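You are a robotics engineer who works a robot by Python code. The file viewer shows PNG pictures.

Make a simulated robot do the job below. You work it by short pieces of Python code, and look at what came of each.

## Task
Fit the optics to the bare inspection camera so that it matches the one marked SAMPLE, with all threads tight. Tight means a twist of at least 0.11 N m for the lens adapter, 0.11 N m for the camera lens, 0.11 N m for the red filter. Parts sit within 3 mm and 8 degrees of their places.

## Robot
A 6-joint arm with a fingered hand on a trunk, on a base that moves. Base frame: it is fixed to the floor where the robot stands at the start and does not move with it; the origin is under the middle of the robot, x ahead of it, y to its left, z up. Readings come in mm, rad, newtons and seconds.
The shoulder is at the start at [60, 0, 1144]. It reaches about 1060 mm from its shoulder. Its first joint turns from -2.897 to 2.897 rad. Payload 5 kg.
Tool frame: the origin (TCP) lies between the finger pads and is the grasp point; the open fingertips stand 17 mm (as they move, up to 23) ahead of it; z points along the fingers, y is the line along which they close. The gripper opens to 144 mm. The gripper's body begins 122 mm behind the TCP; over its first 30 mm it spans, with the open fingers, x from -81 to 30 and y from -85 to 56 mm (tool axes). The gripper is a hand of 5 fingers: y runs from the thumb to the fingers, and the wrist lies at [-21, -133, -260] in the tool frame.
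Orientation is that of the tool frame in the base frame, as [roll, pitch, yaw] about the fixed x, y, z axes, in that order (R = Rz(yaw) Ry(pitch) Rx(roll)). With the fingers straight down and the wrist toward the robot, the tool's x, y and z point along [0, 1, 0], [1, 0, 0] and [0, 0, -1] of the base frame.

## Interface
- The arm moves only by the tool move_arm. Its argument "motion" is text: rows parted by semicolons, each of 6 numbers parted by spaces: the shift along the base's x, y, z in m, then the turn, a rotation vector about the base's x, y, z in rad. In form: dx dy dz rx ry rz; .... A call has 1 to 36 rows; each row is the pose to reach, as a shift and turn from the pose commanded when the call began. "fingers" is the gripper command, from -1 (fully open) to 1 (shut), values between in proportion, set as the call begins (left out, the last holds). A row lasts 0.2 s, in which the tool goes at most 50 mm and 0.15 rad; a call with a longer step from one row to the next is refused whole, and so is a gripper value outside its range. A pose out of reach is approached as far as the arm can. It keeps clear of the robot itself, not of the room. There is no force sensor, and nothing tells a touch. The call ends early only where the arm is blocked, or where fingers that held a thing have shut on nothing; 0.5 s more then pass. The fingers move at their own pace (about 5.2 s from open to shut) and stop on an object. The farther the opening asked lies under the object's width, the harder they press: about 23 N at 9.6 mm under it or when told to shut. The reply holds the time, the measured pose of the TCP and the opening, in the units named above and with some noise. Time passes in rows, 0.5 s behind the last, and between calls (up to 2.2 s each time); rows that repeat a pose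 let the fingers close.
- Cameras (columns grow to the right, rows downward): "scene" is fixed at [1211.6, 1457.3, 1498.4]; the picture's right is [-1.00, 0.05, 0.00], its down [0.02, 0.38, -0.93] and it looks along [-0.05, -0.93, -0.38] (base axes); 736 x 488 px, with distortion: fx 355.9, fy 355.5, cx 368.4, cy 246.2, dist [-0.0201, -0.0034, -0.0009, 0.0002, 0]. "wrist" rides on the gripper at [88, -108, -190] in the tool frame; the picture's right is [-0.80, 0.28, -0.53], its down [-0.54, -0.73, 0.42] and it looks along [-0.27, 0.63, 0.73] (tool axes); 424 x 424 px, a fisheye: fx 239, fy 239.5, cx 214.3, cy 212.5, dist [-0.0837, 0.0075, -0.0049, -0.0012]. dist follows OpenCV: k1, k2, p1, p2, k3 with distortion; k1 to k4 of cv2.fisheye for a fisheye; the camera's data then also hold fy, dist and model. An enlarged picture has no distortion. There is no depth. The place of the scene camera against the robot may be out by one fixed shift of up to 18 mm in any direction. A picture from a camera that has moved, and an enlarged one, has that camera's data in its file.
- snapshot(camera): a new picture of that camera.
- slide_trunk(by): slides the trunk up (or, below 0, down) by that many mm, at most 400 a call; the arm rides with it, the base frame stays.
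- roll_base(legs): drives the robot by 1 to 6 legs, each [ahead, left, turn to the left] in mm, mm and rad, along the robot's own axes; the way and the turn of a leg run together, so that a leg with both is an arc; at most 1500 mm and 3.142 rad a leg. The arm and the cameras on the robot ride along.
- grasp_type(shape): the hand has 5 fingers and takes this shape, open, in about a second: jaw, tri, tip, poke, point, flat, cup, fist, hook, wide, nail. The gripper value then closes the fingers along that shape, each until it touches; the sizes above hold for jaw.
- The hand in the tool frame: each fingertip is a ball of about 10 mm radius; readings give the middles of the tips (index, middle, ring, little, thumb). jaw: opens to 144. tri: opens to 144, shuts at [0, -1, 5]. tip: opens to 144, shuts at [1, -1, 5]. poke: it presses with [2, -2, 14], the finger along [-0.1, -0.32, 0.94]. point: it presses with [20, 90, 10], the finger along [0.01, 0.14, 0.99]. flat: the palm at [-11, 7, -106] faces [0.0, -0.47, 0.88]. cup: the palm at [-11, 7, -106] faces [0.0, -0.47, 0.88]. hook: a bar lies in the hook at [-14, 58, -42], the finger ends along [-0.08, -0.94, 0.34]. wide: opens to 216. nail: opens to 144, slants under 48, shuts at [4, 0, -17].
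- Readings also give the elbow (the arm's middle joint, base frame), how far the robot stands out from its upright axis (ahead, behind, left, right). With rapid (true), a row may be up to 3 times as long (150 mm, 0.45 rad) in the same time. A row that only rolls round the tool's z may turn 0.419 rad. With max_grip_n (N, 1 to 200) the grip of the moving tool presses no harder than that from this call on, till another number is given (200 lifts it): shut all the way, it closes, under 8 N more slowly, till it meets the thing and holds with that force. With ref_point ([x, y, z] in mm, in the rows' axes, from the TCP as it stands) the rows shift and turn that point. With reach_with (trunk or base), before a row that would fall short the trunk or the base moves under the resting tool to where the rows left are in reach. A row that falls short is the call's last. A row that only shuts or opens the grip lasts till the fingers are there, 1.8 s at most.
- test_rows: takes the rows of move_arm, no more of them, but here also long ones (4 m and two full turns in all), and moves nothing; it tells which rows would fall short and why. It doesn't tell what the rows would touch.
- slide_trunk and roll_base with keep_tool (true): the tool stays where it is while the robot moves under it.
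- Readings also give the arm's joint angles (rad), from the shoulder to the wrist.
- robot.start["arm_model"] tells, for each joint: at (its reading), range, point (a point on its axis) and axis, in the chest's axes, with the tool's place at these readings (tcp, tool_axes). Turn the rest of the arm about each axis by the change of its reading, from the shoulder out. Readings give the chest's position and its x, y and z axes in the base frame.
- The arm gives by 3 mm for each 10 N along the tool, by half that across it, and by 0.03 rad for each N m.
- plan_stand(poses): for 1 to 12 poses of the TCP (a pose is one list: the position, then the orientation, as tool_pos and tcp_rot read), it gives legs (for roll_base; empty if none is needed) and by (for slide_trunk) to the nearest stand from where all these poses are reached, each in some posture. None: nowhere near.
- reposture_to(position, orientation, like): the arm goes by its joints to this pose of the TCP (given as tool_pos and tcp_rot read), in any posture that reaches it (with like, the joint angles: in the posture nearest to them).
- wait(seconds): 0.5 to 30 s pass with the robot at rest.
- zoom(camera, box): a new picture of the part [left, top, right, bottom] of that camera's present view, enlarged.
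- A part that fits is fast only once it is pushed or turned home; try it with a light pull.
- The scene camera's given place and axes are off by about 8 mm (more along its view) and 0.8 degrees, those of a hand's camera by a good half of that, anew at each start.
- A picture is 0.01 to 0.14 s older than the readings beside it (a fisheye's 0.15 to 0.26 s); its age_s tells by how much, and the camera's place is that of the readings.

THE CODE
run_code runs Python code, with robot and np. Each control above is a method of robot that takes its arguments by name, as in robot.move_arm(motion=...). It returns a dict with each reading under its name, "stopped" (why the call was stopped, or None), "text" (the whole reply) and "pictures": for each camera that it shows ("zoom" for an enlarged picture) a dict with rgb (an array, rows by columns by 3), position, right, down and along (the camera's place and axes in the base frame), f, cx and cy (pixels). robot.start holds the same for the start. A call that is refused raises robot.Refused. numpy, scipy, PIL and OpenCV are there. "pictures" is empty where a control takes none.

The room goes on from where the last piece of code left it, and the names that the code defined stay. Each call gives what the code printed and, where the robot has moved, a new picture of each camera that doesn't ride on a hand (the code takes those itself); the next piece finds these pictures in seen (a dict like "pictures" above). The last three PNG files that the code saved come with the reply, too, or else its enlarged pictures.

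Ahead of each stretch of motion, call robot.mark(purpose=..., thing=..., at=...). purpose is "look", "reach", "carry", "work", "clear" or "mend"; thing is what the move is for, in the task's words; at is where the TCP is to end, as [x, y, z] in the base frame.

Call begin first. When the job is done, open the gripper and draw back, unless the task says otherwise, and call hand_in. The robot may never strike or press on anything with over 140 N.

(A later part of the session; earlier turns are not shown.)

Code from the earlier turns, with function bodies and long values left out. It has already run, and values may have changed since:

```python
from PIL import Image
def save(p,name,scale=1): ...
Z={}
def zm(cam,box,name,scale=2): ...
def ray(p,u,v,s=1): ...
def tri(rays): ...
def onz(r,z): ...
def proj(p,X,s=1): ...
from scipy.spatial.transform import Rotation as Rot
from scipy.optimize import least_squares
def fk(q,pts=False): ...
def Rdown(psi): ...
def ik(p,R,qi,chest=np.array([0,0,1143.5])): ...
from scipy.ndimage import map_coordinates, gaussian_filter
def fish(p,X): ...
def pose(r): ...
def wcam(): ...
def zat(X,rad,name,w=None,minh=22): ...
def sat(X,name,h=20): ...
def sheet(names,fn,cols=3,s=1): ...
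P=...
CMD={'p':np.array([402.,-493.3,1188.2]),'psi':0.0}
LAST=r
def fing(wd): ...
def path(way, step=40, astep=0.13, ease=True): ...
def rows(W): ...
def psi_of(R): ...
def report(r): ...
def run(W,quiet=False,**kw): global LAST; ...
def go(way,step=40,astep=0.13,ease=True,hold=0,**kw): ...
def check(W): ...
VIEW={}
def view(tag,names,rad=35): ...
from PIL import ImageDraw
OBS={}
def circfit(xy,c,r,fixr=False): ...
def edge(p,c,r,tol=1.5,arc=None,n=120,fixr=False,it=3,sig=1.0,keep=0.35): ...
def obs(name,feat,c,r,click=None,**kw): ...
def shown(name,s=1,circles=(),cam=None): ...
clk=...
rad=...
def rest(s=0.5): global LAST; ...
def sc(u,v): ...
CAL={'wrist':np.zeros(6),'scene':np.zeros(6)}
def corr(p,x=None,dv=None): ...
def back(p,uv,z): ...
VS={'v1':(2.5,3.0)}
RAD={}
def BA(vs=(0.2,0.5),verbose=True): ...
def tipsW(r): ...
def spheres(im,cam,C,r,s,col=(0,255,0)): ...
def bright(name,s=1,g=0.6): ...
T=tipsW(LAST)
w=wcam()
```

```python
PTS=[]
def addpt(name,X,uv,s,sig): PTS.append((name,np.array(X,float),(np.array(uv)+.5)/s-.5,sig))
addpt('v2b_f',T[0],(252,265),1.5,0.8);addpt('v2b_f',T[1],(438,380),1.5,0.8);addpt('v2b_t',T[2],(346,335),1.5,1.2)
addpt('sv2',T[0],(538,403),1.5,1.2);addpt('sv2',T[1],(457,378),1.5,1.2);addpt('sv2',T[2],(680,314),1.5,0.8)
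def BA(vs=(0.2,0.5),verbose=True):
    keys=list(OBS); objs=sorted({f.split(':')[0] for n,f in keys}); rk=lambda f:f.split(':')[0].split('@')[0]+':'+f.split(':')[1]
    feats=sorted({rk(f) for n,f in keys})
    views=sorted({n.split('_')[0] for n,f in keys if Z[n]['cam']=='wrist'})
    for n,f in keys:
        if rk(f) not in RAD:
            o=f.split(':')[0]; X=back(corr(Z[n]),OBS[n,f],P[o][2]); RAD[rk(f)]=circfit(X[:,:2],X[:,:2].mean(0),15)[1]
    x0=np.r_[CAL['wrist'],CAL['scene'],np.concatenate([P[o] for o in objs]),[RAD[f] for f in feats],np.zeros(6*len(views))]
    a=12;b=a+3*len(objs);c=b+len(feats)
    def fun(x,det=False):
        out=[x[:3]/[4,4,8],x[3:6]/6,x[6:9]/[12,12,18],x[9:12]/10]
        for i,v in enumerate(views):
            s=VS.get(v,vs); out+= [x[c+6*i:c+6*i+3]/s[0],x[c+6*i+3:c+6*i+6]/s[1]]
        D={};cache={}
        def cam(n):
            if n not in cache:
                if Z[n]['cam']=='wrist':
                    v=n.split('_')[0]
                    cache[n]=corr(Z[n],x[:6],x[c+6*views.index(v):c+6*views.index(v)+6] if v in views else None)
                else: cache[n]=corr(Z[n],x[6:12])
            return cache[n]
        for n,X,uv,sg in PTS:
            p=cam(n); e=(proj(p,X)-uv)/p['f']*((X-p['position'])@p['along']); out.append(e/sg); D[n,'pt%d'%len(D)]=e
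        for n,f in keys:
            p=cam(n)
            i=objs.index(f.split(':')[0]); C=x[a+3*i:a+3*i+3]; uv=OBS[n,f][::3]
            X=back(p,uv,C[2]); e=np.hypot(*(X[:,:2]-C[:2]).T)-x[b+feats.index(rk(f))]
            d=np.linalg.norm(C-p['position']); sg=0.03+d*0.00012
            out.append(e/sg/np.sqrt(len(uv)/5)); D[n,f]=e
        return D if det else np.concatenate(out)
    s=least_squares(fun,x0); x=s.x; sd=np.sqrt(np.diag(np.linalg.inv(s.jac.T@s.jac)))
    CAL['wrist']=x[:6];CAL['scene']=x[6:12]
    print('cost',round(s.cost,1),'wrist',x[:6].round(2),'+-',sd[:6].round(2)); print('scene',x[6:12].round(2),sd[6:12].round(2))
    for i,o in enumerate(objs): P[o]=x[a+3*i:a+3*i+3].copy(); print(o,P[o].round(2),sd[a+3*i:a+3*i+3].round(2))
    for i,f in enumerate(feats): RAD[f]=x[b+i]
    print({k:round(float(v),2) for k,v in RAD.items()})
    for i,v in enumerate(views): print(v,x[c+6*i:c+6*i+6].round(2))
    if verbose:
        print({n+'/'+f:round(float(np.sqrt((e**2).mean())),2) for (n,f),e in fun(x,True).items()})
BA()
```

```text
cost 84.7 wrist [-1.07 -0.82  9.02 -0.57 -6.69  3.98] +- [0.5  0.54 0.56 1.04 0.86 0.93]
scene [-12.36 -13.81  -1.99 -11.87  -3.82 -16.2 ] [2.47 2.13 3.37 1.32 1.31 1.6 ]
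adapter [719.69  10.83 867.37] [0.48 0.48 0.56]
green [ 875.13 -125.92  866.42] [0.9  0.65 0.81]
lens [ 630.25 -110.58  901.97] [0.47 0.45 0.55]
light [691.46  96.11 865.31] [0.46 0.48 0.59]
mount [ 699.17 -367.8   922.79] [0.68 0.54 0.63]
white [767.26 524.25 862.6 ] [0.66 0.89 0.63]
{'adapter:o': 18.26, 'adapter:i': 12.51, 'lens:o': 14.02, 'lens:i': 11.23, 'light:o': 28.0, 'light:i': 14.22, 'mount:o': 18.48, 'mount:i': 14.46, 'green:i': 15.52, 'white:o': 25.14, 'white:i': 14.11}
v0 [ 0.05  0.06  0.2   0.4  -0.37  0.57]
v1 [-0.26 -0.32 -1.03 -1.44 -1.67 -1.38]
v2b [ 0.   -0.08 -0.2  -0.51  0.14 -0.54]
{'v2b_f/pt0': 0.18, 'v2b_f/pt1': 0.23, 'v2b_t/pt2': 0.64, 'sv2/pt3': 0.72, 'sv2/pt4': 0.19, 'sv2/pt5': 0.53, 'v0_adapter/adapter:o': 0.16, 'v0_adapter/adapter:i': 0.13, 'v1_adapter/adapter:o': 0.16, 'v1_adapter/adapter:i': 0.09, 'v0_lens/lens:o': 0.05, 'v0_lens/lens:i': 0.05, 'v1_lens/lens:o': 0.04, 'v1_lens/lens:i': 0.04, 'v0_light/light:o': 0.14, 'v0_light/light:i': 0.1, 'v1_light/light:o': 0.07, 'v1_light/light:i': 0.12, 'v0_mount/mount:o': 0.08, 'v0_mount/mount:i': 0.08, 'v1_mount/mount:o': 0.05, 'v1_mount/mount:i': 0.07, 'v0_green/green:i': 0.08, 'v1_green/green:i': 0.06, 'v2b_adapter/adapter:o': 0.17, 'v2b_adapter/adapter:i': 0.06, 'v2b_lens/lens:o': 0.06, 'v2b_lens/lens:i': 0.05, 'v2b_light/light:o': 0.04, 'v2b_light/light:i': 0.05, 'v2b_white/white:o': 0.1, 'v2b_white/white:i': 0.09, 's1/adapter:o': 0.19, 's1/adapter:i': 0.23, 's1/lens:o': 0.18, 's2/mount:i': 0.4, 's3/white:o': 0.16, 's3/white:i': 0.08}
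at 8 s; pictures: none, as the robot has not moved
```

```python
def zprof(name,c,r,zs,half=0.7,far=False,top=4):
    p=corr(Z[name]); img=gaussian_filter(np.sqrt(p['rgb'].astype(float)+4),(0.8,0.8,0))
    a0=np.arctan2(*(p['position']-c)[[1,0]])+(np.pi if far else 0); an=a0+np.linspace(-half,half,60)
    X=np.stack([np.tile(c[0]+r*np.cos(an),(len(zs),1)),np.tile(c[1]+r*np.sin(an),(len(zs),1)),np.tile(zs[:,None],(1,60))],-1)
    uv=proj(p,X); pr=np.stack([map_coordinates(img[...,ch],[uv[...,1],uv[...,0]],order=1,mode='nearest') for ch in range(3)],-1).mean(1)
    g=np.linalg.norm(np.gradient(pr,zs,axis=0),axis=1)
    from scipy.signal import find_peaks
    pk,_=find_peaks(g); pk=sorted(pk[np.argsort(-g[pk])][:top])
    print(name,'r',r,[(round(float(zs[i]),1),round(float(g[i]),1)) for i in pk])
zs=np.arange(840,875,0.1)
for v in ('v0','v1','v2b'): zprof(v+'_light',P['light'],28,zs)
zprof('v2b_light',P['light'],14.25,zs,far=True)
zprof('v2b_white',P['white'],25.1,zs);zprof('s3',P['white'],25.1,zs)
for n in ('v0_adapter','v1_adapter','v2b_adapter','s1'): zprof(n,P['adapter'],18.3,zs)
zprof('s1',P['adapter'],14.2,zs,half=0.3);zprof('v2b_adapter',P['adapter'],12.5,zs,far=True)
zs=np.arange(840,905,0.1)
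for n in ('v0_lens','v1_lens','s1'): zprof(n,P['lens'],17.7,zs,top=8); zprof(n,P['lens'],14,zs,top=8)
zs=np.arange(900,930,0.1)
for n in ('v0_mount','v1_mount','s2'): zprof(n,P['mount'],18.5,zs)
def cz(k,z): return np.r_[P[k][:2],z]
cir=[(cz('adapter',867.4),18.3),(cz('adapter',855.4),18.3),(cz('adapter',851),14.2),(cz('lens',902),14),(cz('lens',877),17.7),(cz('lens',857),17.5),(cz('lens',851),12.2)]
shown('s1',3,cir,corr(Z['s1'])).crop((700,230,1550,1130)).save('o.png')
```

```text
v0_light r 28 [(850.7, 3.1), (864.3, 3.8), (869.3, 1.8), (872.3, 1.0)]
v1_light r 28 [(853.3, 2.2), (866.5, 3.0), (866.9, 3.2), (872.4, 1.3)]
v2b_light r 28 [(848.3, 0.3), (848.9, 0.3), (852.2, 1.9), (865.8, 7.5)]
v2b_light r 14.25 [(847.3, 0.3), (848.7, 0.3), (852.2, 2.2), (865.8, 9.1)]
v2b_white r 25.1 [(851.4, 0.8), (853.3, 1.9), (863.1, 5.4), (869.3, 4.3)]
s3 r 25.1 [(852.8, 2.8), (862.7, 10.8), (869.9, 5.2), (871.0, 2.2)]
v0_adapter r 18.3 [(852.5, 2.5), (854.8, 3.2), (866.6, 5.5), (872.2, 4.0)]
v1_adapter r 18.3 [(853.9, 1.7), (856.5, 1.5), (868.3, 4.1), (874.7, 3.6)]
v2b_adapter r 18.3 [(848.9, 0.3), (854.1, 0.8), (856.1, 1.0), (867.8, 5.9)]
s1 r 18.3 [(851.9, 2.9), (855.5, 3.4), (867.4, 5.6), (870.2, 6.5)]
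s1 r 14.2 [(849.9, 2.8), (853.7, 3.1), (865.6, 5.7), (868.3, 8.6)]
v2b_adapter r 12.5 [(849.3, 0.7), (858.1, 3.4), (861.1, 1.4), (867.7, 9.6)]
v0_lens r 17.7 [(853.3, 1.7), (859.8, 6.1), (862.3, 6.4), (874.5, 0.4), (875.5, 0.3), (876.8, 2.2), (878.4, 0.5), (881.1, 1.2)]
v0_lens r 14 [(848.6, 1.8), (855.0, 5.8), (857.5, 6.2), (872.2, 2.2), (873.9, 0.7), (876.5, 1.6), (901.2, 5.1), (904.3, 1.8)]
v1_lens r 17.7 [(861.4, 2.3), (861.8, 2.5), (862.3, 2.2), (864.2, 1.8), (864.6, 2.1), (865.2, 2.0), (866.5, 1.2), (884.3, 1.1)]
v1_lens r 14 [(848.6, 1.1), (855.8, 3.0), (858.7, 3.8), (873.4, 1.0), (878.2, 1.0), (878.8, 0.9), (902.8, 2.7), (903.3, 2.6)]
s1 r 17.7 [(852.2, 3.9), (854.4, 1.2), (855.8, 1.2), (860.3, 8.5), (862.4, 8.7), (876.8, 5.3), (878.2, 4.1), (903.6, 3.8)]
s1 r 14 [(850.6, 4.0), (854.1, 1.6), (858.7, 8.5), (860.8, 8.7), (875.3, 5.7), (876.7, 4.6), (902.0, 3.6), (903.5, 2.5)]
v0_mount r 18.5 [(903.8, 0.8), (910.6, 4.2), (922.1, 4.1), (928.0, 1.0)]
v1_mount r 18.5 [(904.2, 0.7), (910.6, 3.6), (922.5, 3.6), (928.9, 0.9)]
s2 r 18.5 [(907.3, 2.3), (911.1, 8.1), (922.7, 4.8), (924.4, 6.2)]
at 8 s; pictures: o.png
```

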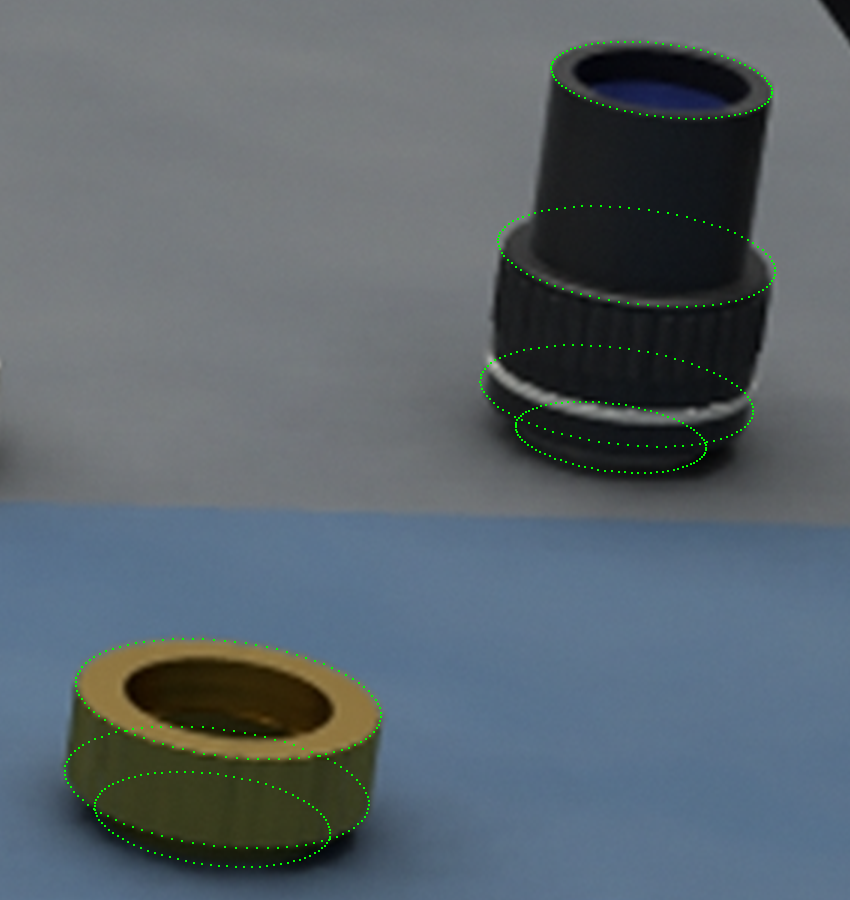

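```python
MT=[]
def camR(w):
    R=np.stack([w['right'],w['down'],w['along']],1); U,_,Vt=np.linalg.svd(R); return U@Vt
def addmt(w,r):
    p,R=pose(r); Rc=camR(w); MT.append((Rc.T@(p-w['position']),Rc.T@R))
addmt(Z['a1'],robot.start)
for t in ('v1','v2b'): addmt(*VIEW[t])
def toolc(w):
    Rc=camR(w); t=np.mean([m[0] for m in MT],0); R=Rot.from_matrix([m[1] for m in MT]).mean().as_matrix()
    return w['position']+Rc@t,Rc@R
def state(add=True):
    w=wcam()
    if add: addmt(w,LAST)
    p,R=toolc(w); print('  cam-tool',p.round(2),'err',(p-CMD['p']).round(2),'psi %.4f'%psi_of(R),'tilt',R[:2,2].round(4).tolist()); return w,p,R
w,p,R=state(False)
err=p-CMD['p']
tgt=np.r_[P['adapter'][:2],870.0]-Rdown(0.7)[:,1]*1.0
robot.mark(purpose='reach',thing='lens adapter',at=tgt.round(0).tolist())
r=go([(tgt-err+[0,0,30],0.7),(tgt-err,0.7)],step=20,hold=2,fingers=fing(56))
w,p,R=state(); print(tgt)
w=view('v3',['adapter','lens','light'],rad=40)
sat(P['adapter']+[-10,0,10],'sv3',h=20)
sheet([shown('v3_'+k,1,[(P[k],RAD[k+':o'])],corr(Z['v3_'+k])) for k in('adapter','lens','light')],'o.png'); bright('sv3',1.4,0.8).save('o2.png')
```

```text
cam-tool [708.9    2.16 957.17] err [0.9  0.16 2.17] psi 0.6955 tilt [-0.0001, 0.0016]
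t 9.2 pos [718.6   9.6 868.3] err [ 0.6 -0.4  0.5] psi 0.701 (cmd 0.700) tilt [-0.     0.001] w 55.9 stopped None
   tips [[11.3, 38.0, 5.9], [-12.1, 37.9, 4.8], [-0.3, -39.2, 4.0]] q [0.162, 0.696, 0.0, 1.653, 0.829, 0.668, -1.841] chest [2.5, -0.3, 1143.4]
  cam-tool [717.95   9.12 867.9 ] err [-0.08 -0.91  0.07] psi 0.7022 tilt [-0.0023, 0.0004]
[718.925  10.186 870.   ]
at 9 s; pictures: scene, o.png, o2.png
```

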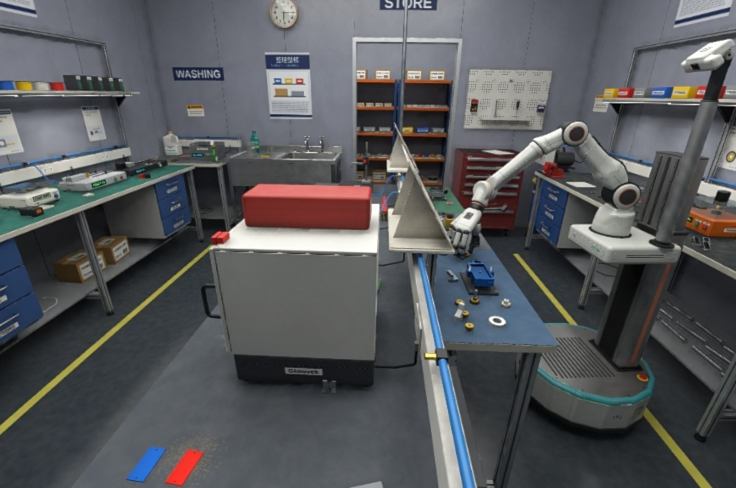

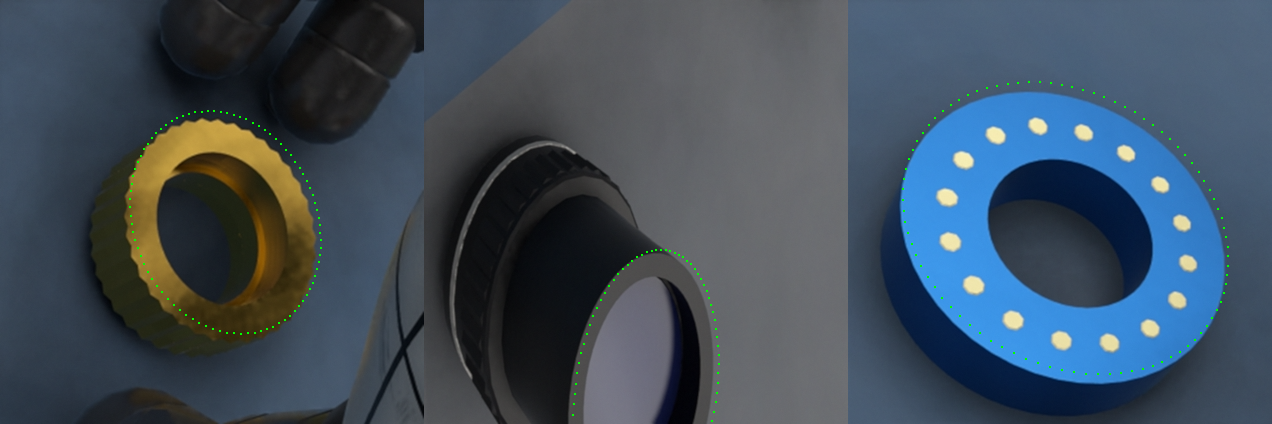

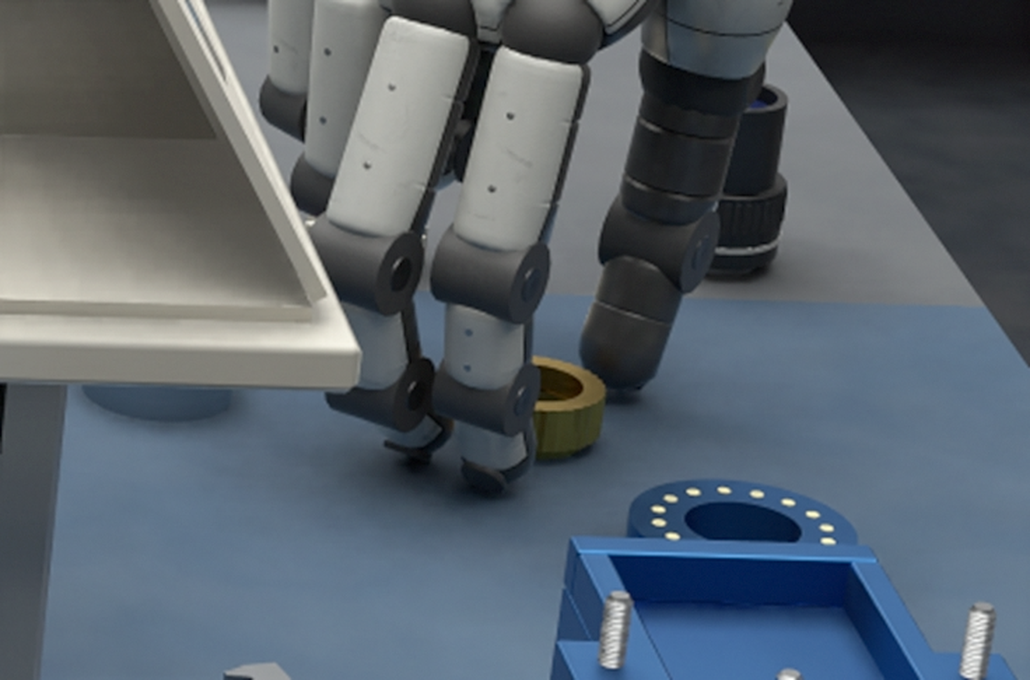

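```python
def obs2(name,feat,r=None,c=None,click=None,store=True,**kw):
    p=corr(Z[name]); o=feat.split(':')[0]; c=np.array(P[o] if c is None else c,float); r=r or RAD[o.split('@')[0]+':'+feat.split(':')[1]]
    if click is not None: c=onz(ray(p,*click),c[2])
    c,r,uv,sd,fr=edge(p,c,r,**kw)
    if store: OBS[(name,feat)]=uv
    print(name,feat,c.round(2),'r %.2f sd %.2f frac %.2f'%(r,sd,fr)); return c,r
for k,cl in (('adapter',(221,228)),('lens',(217,363)),('light',(222,233))):
    for f in 'oi': obs2('v3_'+k,k+':'+f,click=cl,tol=1.2)
sheet([shown('v3_'+k) for k in('adapter','lens','light')],'o.png')
BA(verbose=False); BA(vs=(0.4,2.0))
```

```text
v3_adapter adapter:o [718.03  10.09 867.37] r 18.03 sd 0.16 frac 0.98
v3_adapter adapter:i [718.04  10.01 867.37] r 12.45 sd 0.05 frac 0.82
v3_lens lens:o [ 629.3  -109.99  901.97] r 13.87 sd 0.05 frac 0.57
v3_lens lens:i [ 628.93 -108.5   901.97] r 12.46 sd 0.15 frac 0.38
v3_light light:o [690.12  94.55 865.31] r 27.74 sd 0.02 frac 1.00
v3_light light:i [690.12  94.55 865.31] r 14.12 sd 0.01 frac 1.00
cost 1887.5 wrist [  0.92  -1.34   9.2   -1.3  -10.36   6.21] +- [0.43 0.5  0.53 0.93 0.7  0.87]
scene [ -7.99 -14.96   2.41 -11.6   -5.98 -12.09] [2.36 2.06 3.11 1.28 1.26 1.55]
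adapter [720.22  10.7  867.25] [0.47 0.48 0.55]
green [ 874.6  -126.9   866.44] [0.86 0.64 0.8 ]
lens [ 630.96 -110.45  901.27] [0.47 0.44 0.55]
light [691.94  95.94 865.68] [0.45 0.47 0.58]
mount [ 699.42 -368.58  922.  ] [0.66 0.52 0.63]
white [767.97 523.29 863.06] [0.63 0.81 0.62]
{'adapter:o': 18.21, 'adapter:i': 12.51, 'lens:o': 13.87, 'lens:i': 11.93, 'light:o': 27.99, 'light:i': 14.22, 'mount:o': 18.49, 'mount:i': 14.46, 'green:i': 15.48, 'white:o': 25.07, 'white:i': 14.07}
v0 [-0.04 -0.08 -0.04 -1.12  0.63  0.04]
v1 [-0.25  0.93 -0.44 -4.23  0.05 -3.55]
v2b [ 0.17  0.05 -1.25 -0.97  0.25 -0.77]
v3 [-0.18  0.04  1.3   2.37  0.13  0.81]
cost 1806.4 wrist [  0.89  -1.26   8.73  -1.79 -10.66   7.86] +- [0.52 0.56 0.61 1.46 1.33 1.54]
scene [ -7.76 -14.98   7.8  -11.36  -4.83 -11.85] [2.72 2.39 3.47 1.5  1.51 1.61]
adapter [719.49  10.73 867.75] [0.47 0.48 0.56]
green [ 873.42 -127.09  866.54] [0.9  0.67 0.83]
lens [ 630.3  -110.09  901.62] [0.49 0.47 0.55]
light [691.23  95.77 866.6 ] [0.46 0.49 0.6 ]
mount [ 698.14 -368.31  922.1 ] [0.74 0.58 0.67]
white [767.81 521.83 863.58] [0.76 0.97 0.69]
{'adapter:o': 18.17, 'adapter:i': 12.48, 'lens:o': 13.83, 'lens:i': 11.88, 'light:o': 27.94, 'light:i': 14.2, 'mount:o': 18.46, 'mount:i': 14.44, 'green:i': 15.46, 'white:o': 24.99, 'white:i': 14.02}
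v0 [ 0.26  0.27  0.28 -1.03  2.73 -0.39]
v1 [ 0.09  1.33 -0.03 -4.3   2.   -4.15]
v2b [ 0.19  0.61 -1.52 -2.11 -0.09 -1.01]
v3 [-0.17 -1.    1.23  7.44  0.13  2.97]
{'v2b_f/pt0': 0.24, 'v2b_f/pt1': 0.32, 'v2b_t/pt2': 0.63, 'sv2/pt3': 0.92, 'sv2/pt4': 0.31, 'sv2/pt5': 0.82, 'v0_adapter/adapter:o': 0.2, 'v0_adapter/adapter:i': 0.16, 'v1_adapter/adapter:o': 0.18, 'v1_adapter/adapter:i': 0.1, 'v0_lens/lens:o': 0.24, 'v0_lens/lens:i': 0.62, 'v1_lens/lens:o': 0.27, 'v1_lens/lens:i': 0.54, 'v0_light/light:o': 0.2, 'v0_light/light:i': 0.12, 'v1_light/light:o': 0.09, 'v1_light/light:i': 0.14, 'v0_mount/mount:o': 0.08, 'v0_mount/mount:i': 0.09, 'v1_mount/mount:o': 0.06, 'v1_mount/mount:i': 0.09, 'v0_green/green:i': 0.11, 'v1_green/green:i': 0.1, 'v2b_adapter/adapter:o': 0.2, 'v2b_adapter/adapter:i': 0.13, 'v2b_lens/lens:o': 0.31, 'v2b_lens/lens:i': 0.55, 'v2b_light/light:o': 0.12, 'v2b_light/light:i': 0.07, 'v2b_white/white:o': 0.12, 'v2b_white/white:i': 0.12, 's1/adapter:o': 0.27, 's1/adapter:i': 0.28, 's1/lens:o': 0.24, 's2/mount:i': 0.49, 's3/white:o': 0.22, 's3/white:i': 0.07, 'v3_adapter/adapter:o': 0.17, 'v3_adapter/adapter:i': 0.14, 'v3_lens/lens:o': 0.74, 'v3_lens/lens:i': 0.87, 'v3_light/light:o': 0.13, 'v3_light/light:i': 0.08}
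at 9 s; pictures: o.png
```

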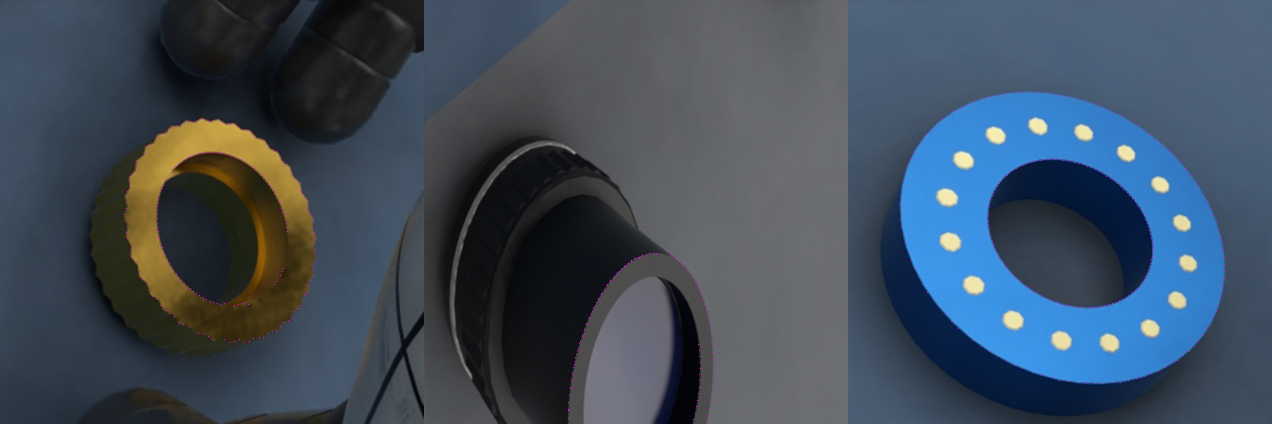

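```python
del OBS['v3_lens','lens:i']
w=wcam(); zat(P['lens'],45,'v3_lens',w); zat(P['white'],45,'v3_white',w)
obs2('v3_lens','lens:o',c=[629.3,-110,901.97],r=13.87,tol=0.7); obs2('v3_lens','lens:i',c=[629.3,-110,901.97],r=11.1,tol=0.5)
obs2('v3_white','white:o',tol=5); obs2('v3_white','white:i',tol=5)
sheet([shown('v3_'+k) for k in('lens','white')],'o.png')
BA(verbose=False); BA(vs=(1.0,2.0))
spheres(bright('sv3',1.5),corr(Z['sv3']),tipsW(LAST),10,1.5).save('o2.png')
spheres(bright('sv2',1.5),corr(Z['sv2']),T,10,1.5).save('o3.png')
```

```text
v3_lens lens:o [ 630.   -110.9   901.97] r 13.90 sd 0.05 frac 0.59
v3_lens lens:i [ 629.97 -110.87  901.97] r 11.18 sd 0.03 frac 0.62
v3_white white:o [766.86 518.17 863.58] r 25.01 sd 0.17 frac 0.95
v3_white white:i [766.88 518.13 863.58] r 13.91 sd 0.17 frac 0.95
cost 147.1 wrist [-0.31 -1.58  8.82 -1.3  -6.88  3.07] +- [0.42 0.49 0.53 0.84 0.64 0.83]
scene [-12.69 -10.92  -2.63 -10.1   -3.96 -16.03] [2.29 2.01 3.07 1.23 1.2  1.49]
adapter [720.08  10.61 867.14] [0.46 0.48 0.55]
green [ 875.31 -126.39  866.46] [0.86 0.64 0.8 ]
lens [ 630.6  -110.87  901.93] [0.46 0.44 0.55]
light [691.74  95.88 865.14] [0.45 0.47 0.57]
mount [ 699.42 -368.29  923.18] [0.64 0.52 0.62]
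white [767.59 524.24 861.42] [0.62 0.79 0.6 ]
{'adapter:o': 18.23, 'adapter:i': 12.53, 'lens:o': 14.03, 'lens:i': 11.26, 'light:o': 28.0, 'light:i': 14.23, 'mount:o': 18.48, 'mount:i': 14.46, 'green:i': 15.51, 'white:o': 25.18, 'white:i': 14.06}
v0 [-0.01 -0.03  0.19  0.3  -0.39  0.39]
v1 [-0.41 -0.4  -1.11 -1.53 -1.39 -1.79]
v2b [-0.1  -0.08 -0.96 -1.35  0.6  -0.87]
v3 [ 0.09  0.12  0.78  0.91 -0.38  0.54]
cost 115.5 wrist [-0.47 -1.77  8.69 -1.56 -5.78  1.76] +- [0.82 0.78 0.93 1.6  1.44 1.86]
scene [-10.04  -9.06   0.08  -8.84  -4.98 -16.14] [3.5  2.31 4.23 1.42 2.02 1.65]
adapter [719.93  10.53 867.4 ] [0.48 0.48 0.58]
green [ 875.31 -126.29  866.7 ] [0.97 0.73 0.85]
lens [ 630.65 -110.81  902.22] [0.54 0.54 0.56]
light [691.48  95.58 865.47] [0.49 0.5  0.61]
mount [ 699.64 -368.15  923.63] [0.93 0.86 0.66]
white [766.95 523.33 861.18] [1.1  1.23 0.69]
{'adapter:o': 18.21, 'adapter:i': 12.52, 'lens:o': 14.02, 'lens:i': 11.25, 'light:o': 27.94, 'light:i': 14.2, 'mount:o': 18.48, 'mount:i': 14.46, 'green:i': 15.5, 'white:o': 25.12, 'white:i': 14.02}
v0 [ 0.31  0.2   0.78  0.85 -0.06  0.41]
v1 [-0.15 -0.1  -0.8  -1.2  -0.85 -1.84]
v2b [-0.2  -0.14 -1.35 -1.3   0.48 -0.45]
v3 [ 0.2  -0.04  0.64  1.04  0.28  0.89]
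{'v2b_f/pt0': 0.2, 'v2b_f/pt1': 0.3, 'v2b_t/pt2': 0.51, 'sv2/pt3': 0.55, 'sv2/pt4': 0.26, 'sv2/pt5': 0.36, 'v0_adapter/adapter:o': 0.16, 'v0_adapter/adapter:i': 0.15, 'v1_adapter/adapter:o': 0.17, 'v1_adapter/adapter:i': 0.11, 'v0_lens/lens:o': 0.05, 'v0_lens/lens:i': 0.05, 'v1_lens/lens:o': 0.03, 'v1_lens/lens:i': 0.04, 'v0_light/light:o': 0.13, 'v0_light/light:i': 0.1, 'v1_light/light:o': 0.06, 'v1_light/light:i': 0.12, 'v0_mount/mount:o': 0.08, 'v0_mount/mount:i': 0.07, 'v1_mount/mount:o': 0.06, 'v1_mount/mount:i': 0.07, 'v0_green/green:i': 0.09, 'v1_green/green:i': 0.07, 'v2b_adapter/adapter:o': 0.17, 'v2b_adapter/adapter:i': 0.05, 'v2b_lens/lens:o': 0.06, 'v2b_lens/lens:i': 0.06, 'v2b_light/light:o': 0.02, 'v2b_light/light:i': 0.03, 'v2b_white/white:o': 0.07, 'v2b_white/white:i': 0.1, 's1/adapter:o': 0.2, 's1/adapter:i': 0.21, 's1/lens:o': 0.18, 's2/mount:i': 0.34, 's3/white:o': 0.12, 's3/white:i': 0.16, 'v3_adapter/adapter:o': 0.15, 'v3_adapter/adapter:i': 0.06, 'v3_lens/lens:o': 0.05, 'v3_light/light:o': 0.02, 'v3_light/light:i': 0.03, 'v3_lens/lens:i': 0.03, 'v3_white/white:o': 0.13, 'v3_white/white:i': 0.15}
at 9 s; pictures: o.png, o2.png, o3.png
```

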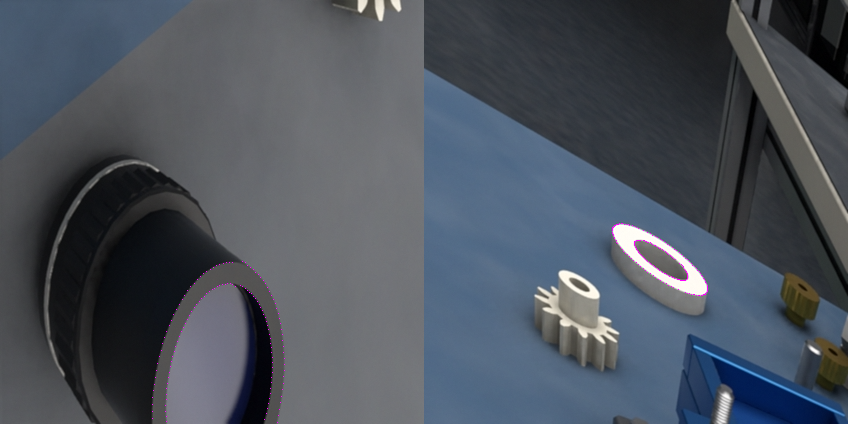

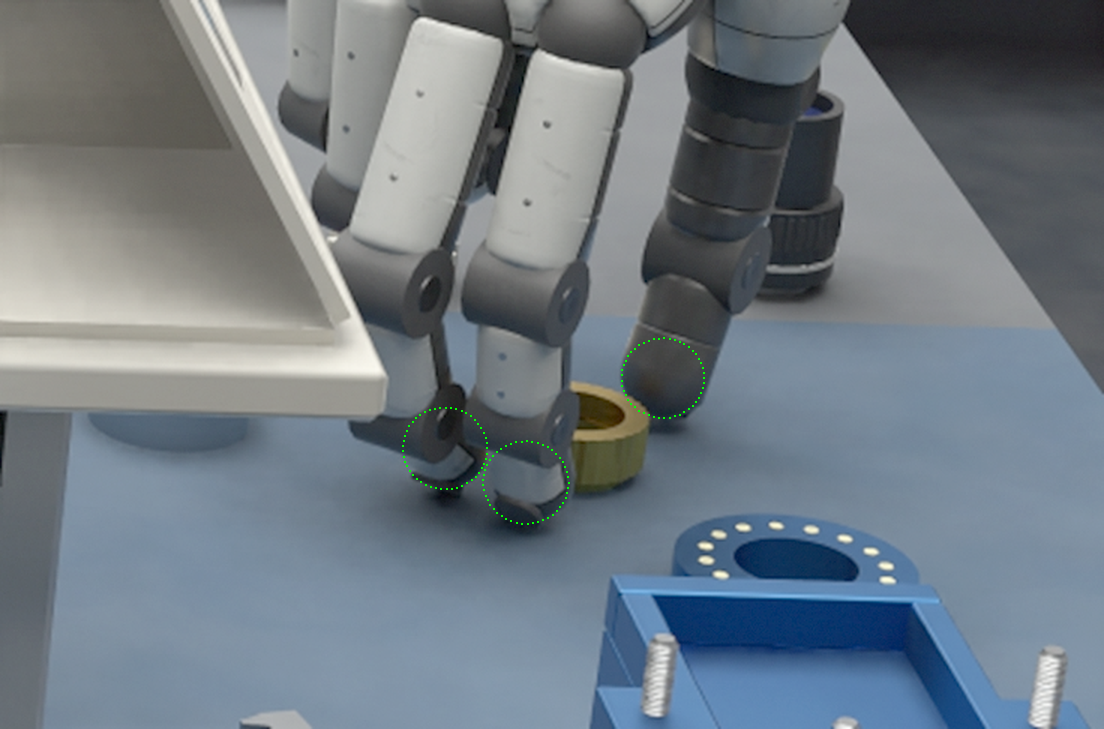

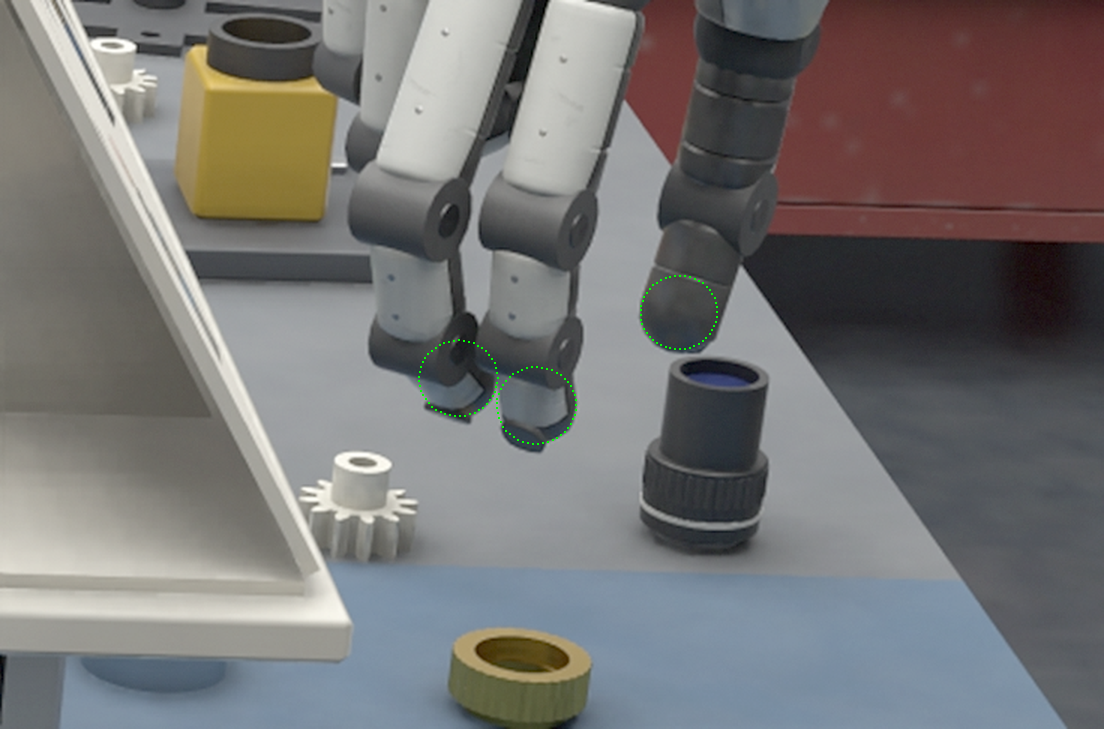

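```python
robot.mark(purpose='reach',thing='lens adapter',at=[719,10,868])
r=go([(CMD['p']+Rdown(0.7)[:,1]*1.0,0.7)],hold=1,fingers=1,max_grip_n=12)
w,p,R=state()
w=view('v4',['adapter','light'],rad=40)
sheet([shown('v4_'+k,1.4,[(P[k],RAD[k+':o'])],corr(Z['v4_'+k])) for k in('adapter','light')],'o.png')
```

```text
t 10.1 pos [719.3  10.  867.4] err [ 0.5 -0.7 -0.4] psi 0.703 (cmd 0.700) tilt [-0.     0.001] w 39.0 stopped None
   tips [[12.5, 27.6, 5.9], [-11.7, 28.0, 5.3], [0.5, -31.9, 3.6]] q [0.161, 0.698, 0.0, 1.651, 0.829, 0.668, -1.84] chest [2.5, -0.3, 1143.4]
  cam-tool [718.5   10.41 868.63] err [-0.29 -0.26  0.8 ] psi 0.7025 tilt [-0.0017, -0.0003]
at 10 s; pictures: scene, o.png
```

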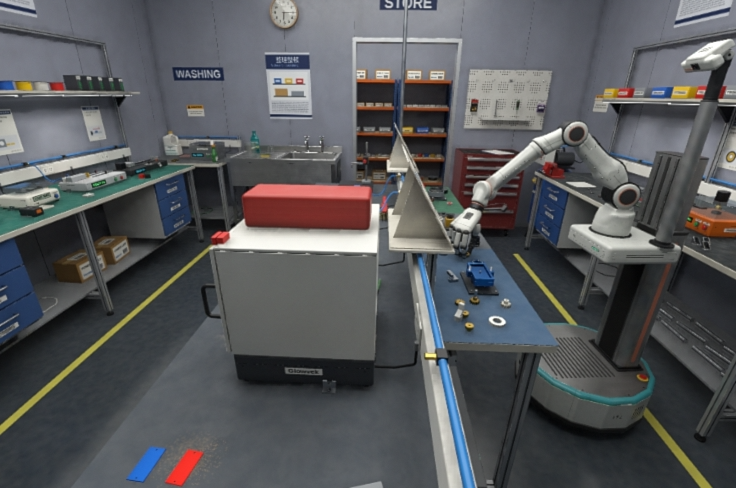

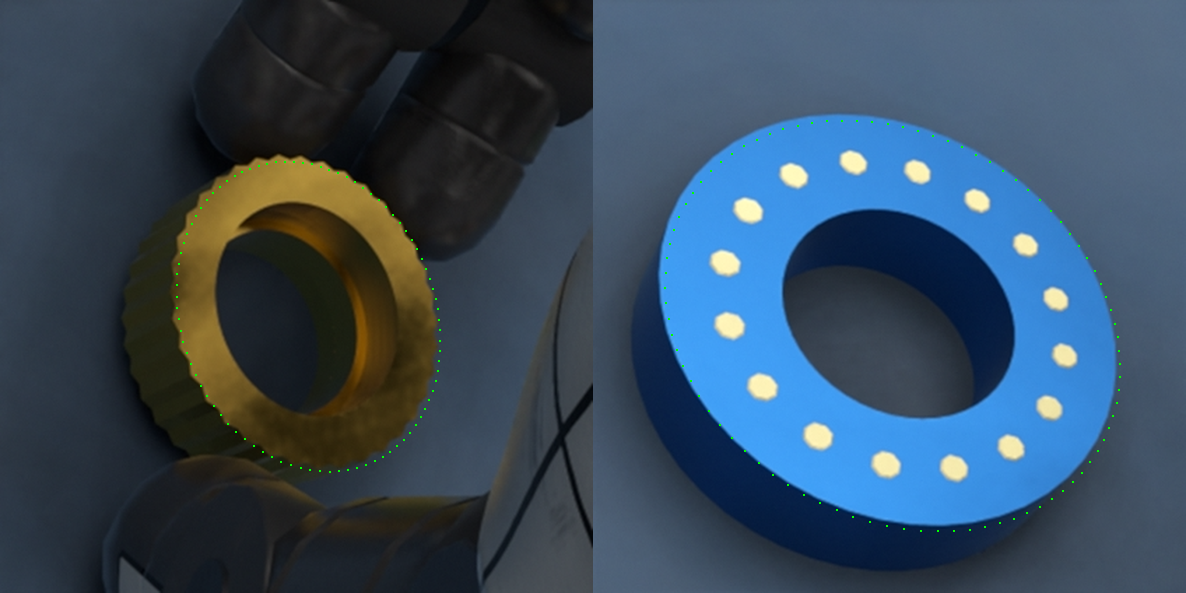

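```python
rest(0.8)
w,p,R=state()
w=view('v4',['adapter','light'],rad=40)
sheet([shown('v4_'+k,1.4,[(P[k],RAD[k+':o'])],corr(Z['v4_'+k])) for k in('adapter','light')],'o.png')
print(np.array([m[0] for m in MT]))
```

```text
t 11.1 pos [719.4   9.9 867.4] err [ 0.6 -0.8 -0.4] psi 0.701 (cmd 0.700) tilt [-0.     0.001] w 28.1 stopped None
   tips [[12.6, 21.6, 5.9], [-12.2, 21.3, 4.5], [0.2, -27.5, 4.0]] q [0.161, 0.698, 0.0, 1.651, 0.829, 0.668, -1.841] chest [2.5, -0.3, 1143.4]
  cam-tool [718.71  10.31 868.55] err [-0.08 -0.36  0.72] psi 0.7020 tilt [-0.0011, 0.0]
[[ -1.595  50.135 228.947]
 [ -1.745  50.835 229.418]
 [ -1.794  49.88  229.593]
 [ -1.062  49.314 229.625]
 [ -1.421  50.944 231.069]
 [ -1.444  51.075 231.182]]
at 11 s; pictures: scene, o.png
```

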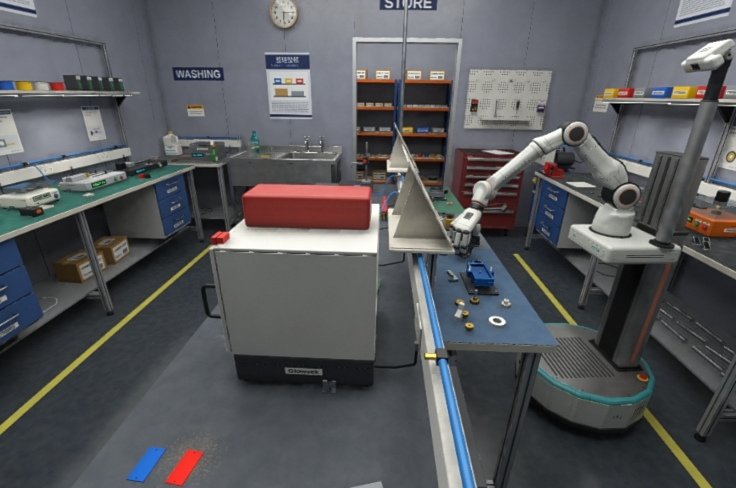

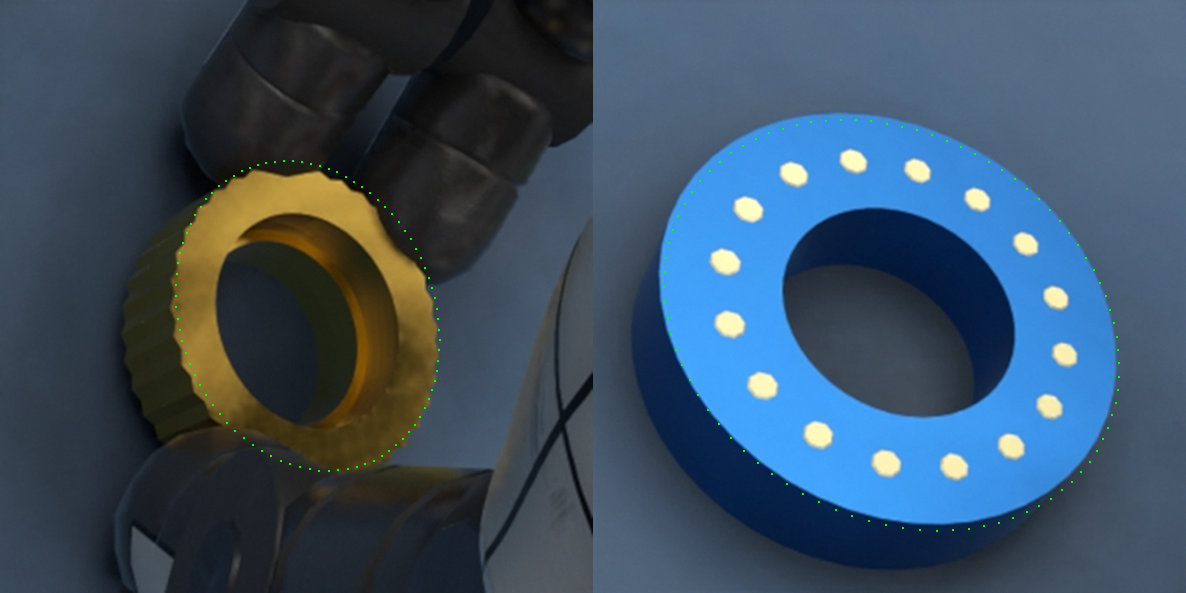

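```python
robot.mark(purpose='carry',thing='lens adapter',at=[700,-368,940])
c=CMD['p'].copy()
r=go([(c+[0,0,20],0.7),(c+[-2,-25,60],0.7),(c+[-6,-100,95],0.7),([701,-330,978],0.7),([700,-368,972],0.7)],step=32,hold=2)
w,p,R=state()
w=view('v5',['mount'],rad=32)
zat(p+[0,0,-3],32,'v5_held',w); zat(P['lens'],40,'v5_lens',w); zat(P['light'],45,'v5_light',w); zat(P['green'],40,'v5_green',w)
sat(P['mount']+[-10,0,20],'sv5',h=20)
sheet([shown('v5_mount',1.4,[(P['mount'],18.5)],corr(Z['v5_mount'])),shown('v5_held',1.4)],'o.png'); save(w,'w.png',2); bright('sv5',1.4,0.8).save('o2.png')
```

```text
t 15.7 pos [ 700.4 -368.4  973. ] err [ 0.4 -0.4  1. ] psi 0.701 (cmd 0.700) tilt [-0.     0.001] w 27.5 stopped None
   tips [[12.6, 21.6, 5.9], [-12.2, 21.3, 4.5], [1.0, -27.8, 3.8]] q [0.707, 0.993, 0.0, 0.843, 0.237, 1.499, -2.042] chest [2.2, -0.7, 1142.9]
  cam-tool [ 701.29 -368.6   972.38] err [ 1.29 -0.6   0.38] psi 0.7024 tilt [-0.0009, 0.0018]
at 16 s; pictures: scene, o.png, w.png, o2.png
```

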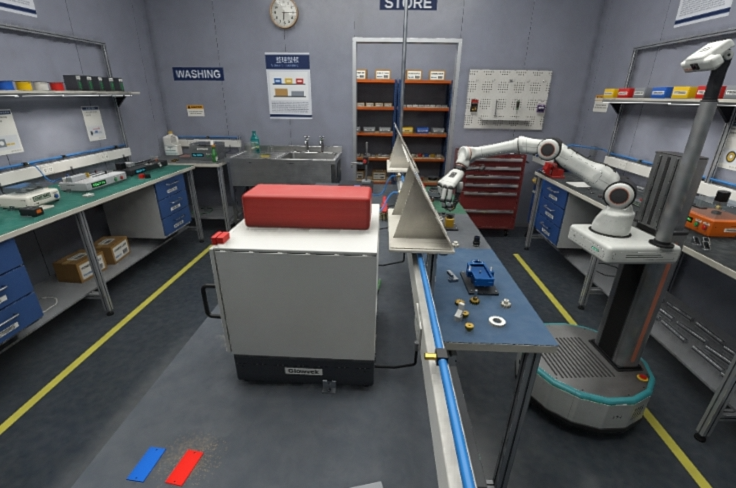

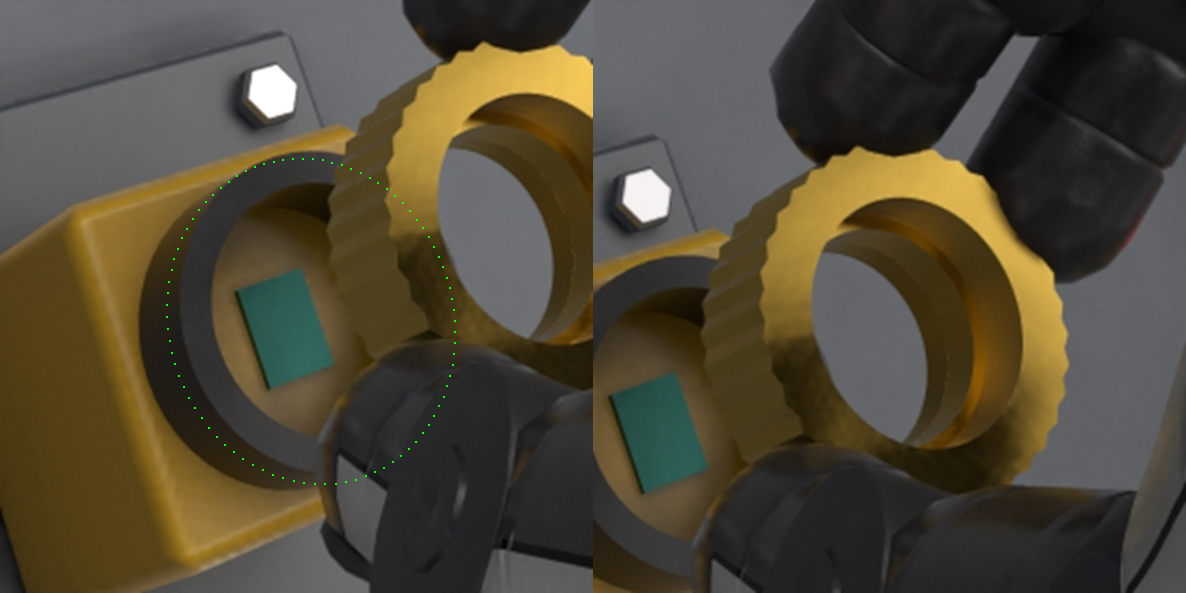

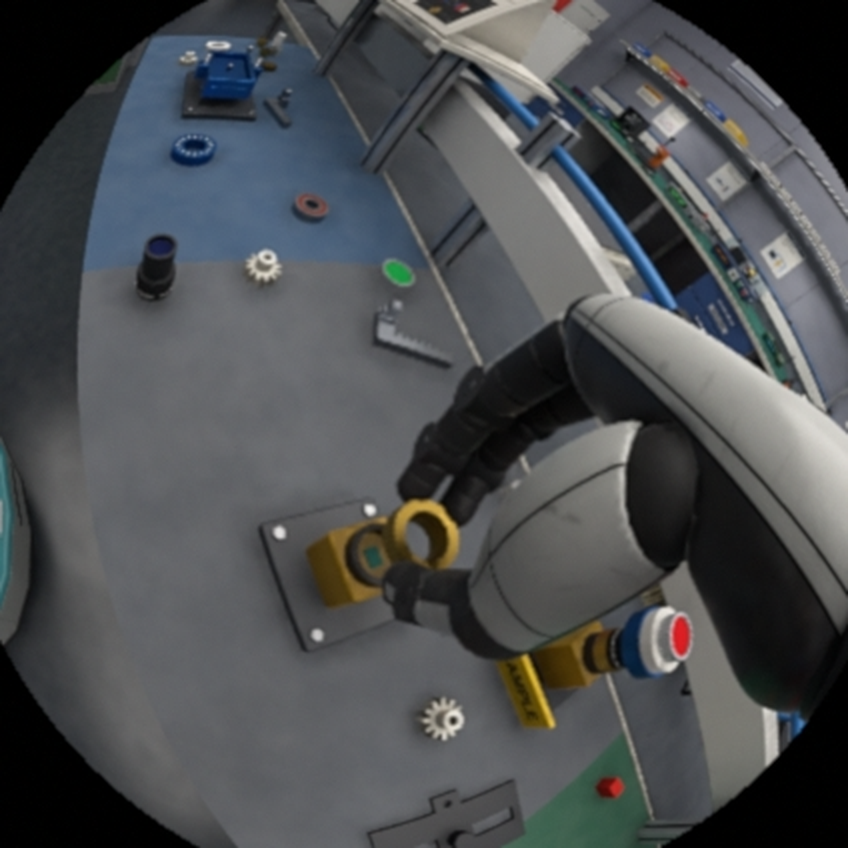

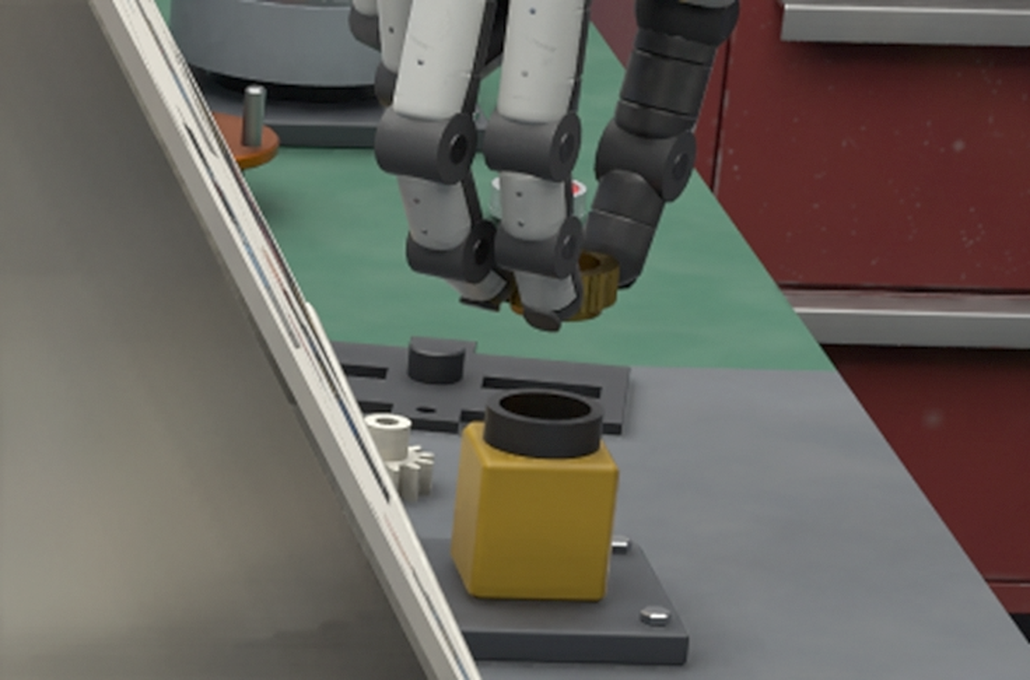

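```python
for f in 'oi': obs2('v4_light','light:'+f,tol=1.2)
P['adapter@4']=P['adapter'].copy(); P['adapter@5']=np.array([700,-368,971.])
obs2('v4_adapter','adapter@4:i',click=(220,228),tol=1.2); 
c,_=obs2('v5_held','adapter@5:i',click=(231,231),tol=1.2)
obs2('v5_held','adapter@5:o',c=c,tol=0.8,arc=(1.7,3.4))
c=onz(ray(corr(Z['v5_mount']),231,225),P['mount'][2])
for f in 'oi': obs2('v5_mount','mount:'+f,c=c,tol=1.0,arc=(np.pi-1.75,np.pi+1.15),fixr=True)
for f in 'oi': obs2('v5_light','light:'+f,tol=3); 
obs2('v5_lens','lens:o',tol=1.5); obs2('v5_green','green:i',tol=2)
w=wcam(); zat([838,-521,955],60,'v5_sample',w)
sheet([shown(k) for k in('v4_adapter','v5_held','v5_mount','v5_light','v5_lens','v5_green')],'o.png'); save(Z['v5_sample'],'o2.png',2)
```

```text
v4_light light:o [691.33  96.52 865.47] r 28.04 sd 0.02 frac 1.00
v4_light light:i [691.33  96.54 865.47] r 14.28 sd 0.02 frac 1.00
v4_adapter adapter@4:i [719.1    9.92 867.4 ] r 12.56 sd 0.07 frac 0.82
v5_held adapter@5:i [ 701.3  -369.03  971.  ] r 12.55 sd 0.09 frac 0.95
v5_held adapter@5:o [ 701.56 -368.93  971.  ] r 18.17 sd 0.16 frac 0.97
v5_mount mount:o [ 701.41 -367.76  923.63] r 18.48 sd 0.05 frac 0.93
v5_mount mount:i [ 701.22 -367.73  923.63] r 14.46 sd 0.04 frac 0.96
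v5_light light:o [692.74  95.54 865.47] r 27.81 sd 0.06 frac 0.93
v5_light light:i [692.82  95.69 865.47] r 14.12 sd 0.06 frac 0.97
v5_lens lens:o [ 632.13 -110.25  902.22] r 14.00 sd 0.04 frac 0.93
v5_green green:i [ 876.72 -126.01  866.7 ] r 15.53 sd 0.06 frac 1.00
at 16 s; pictures: o.png, o2.png
```

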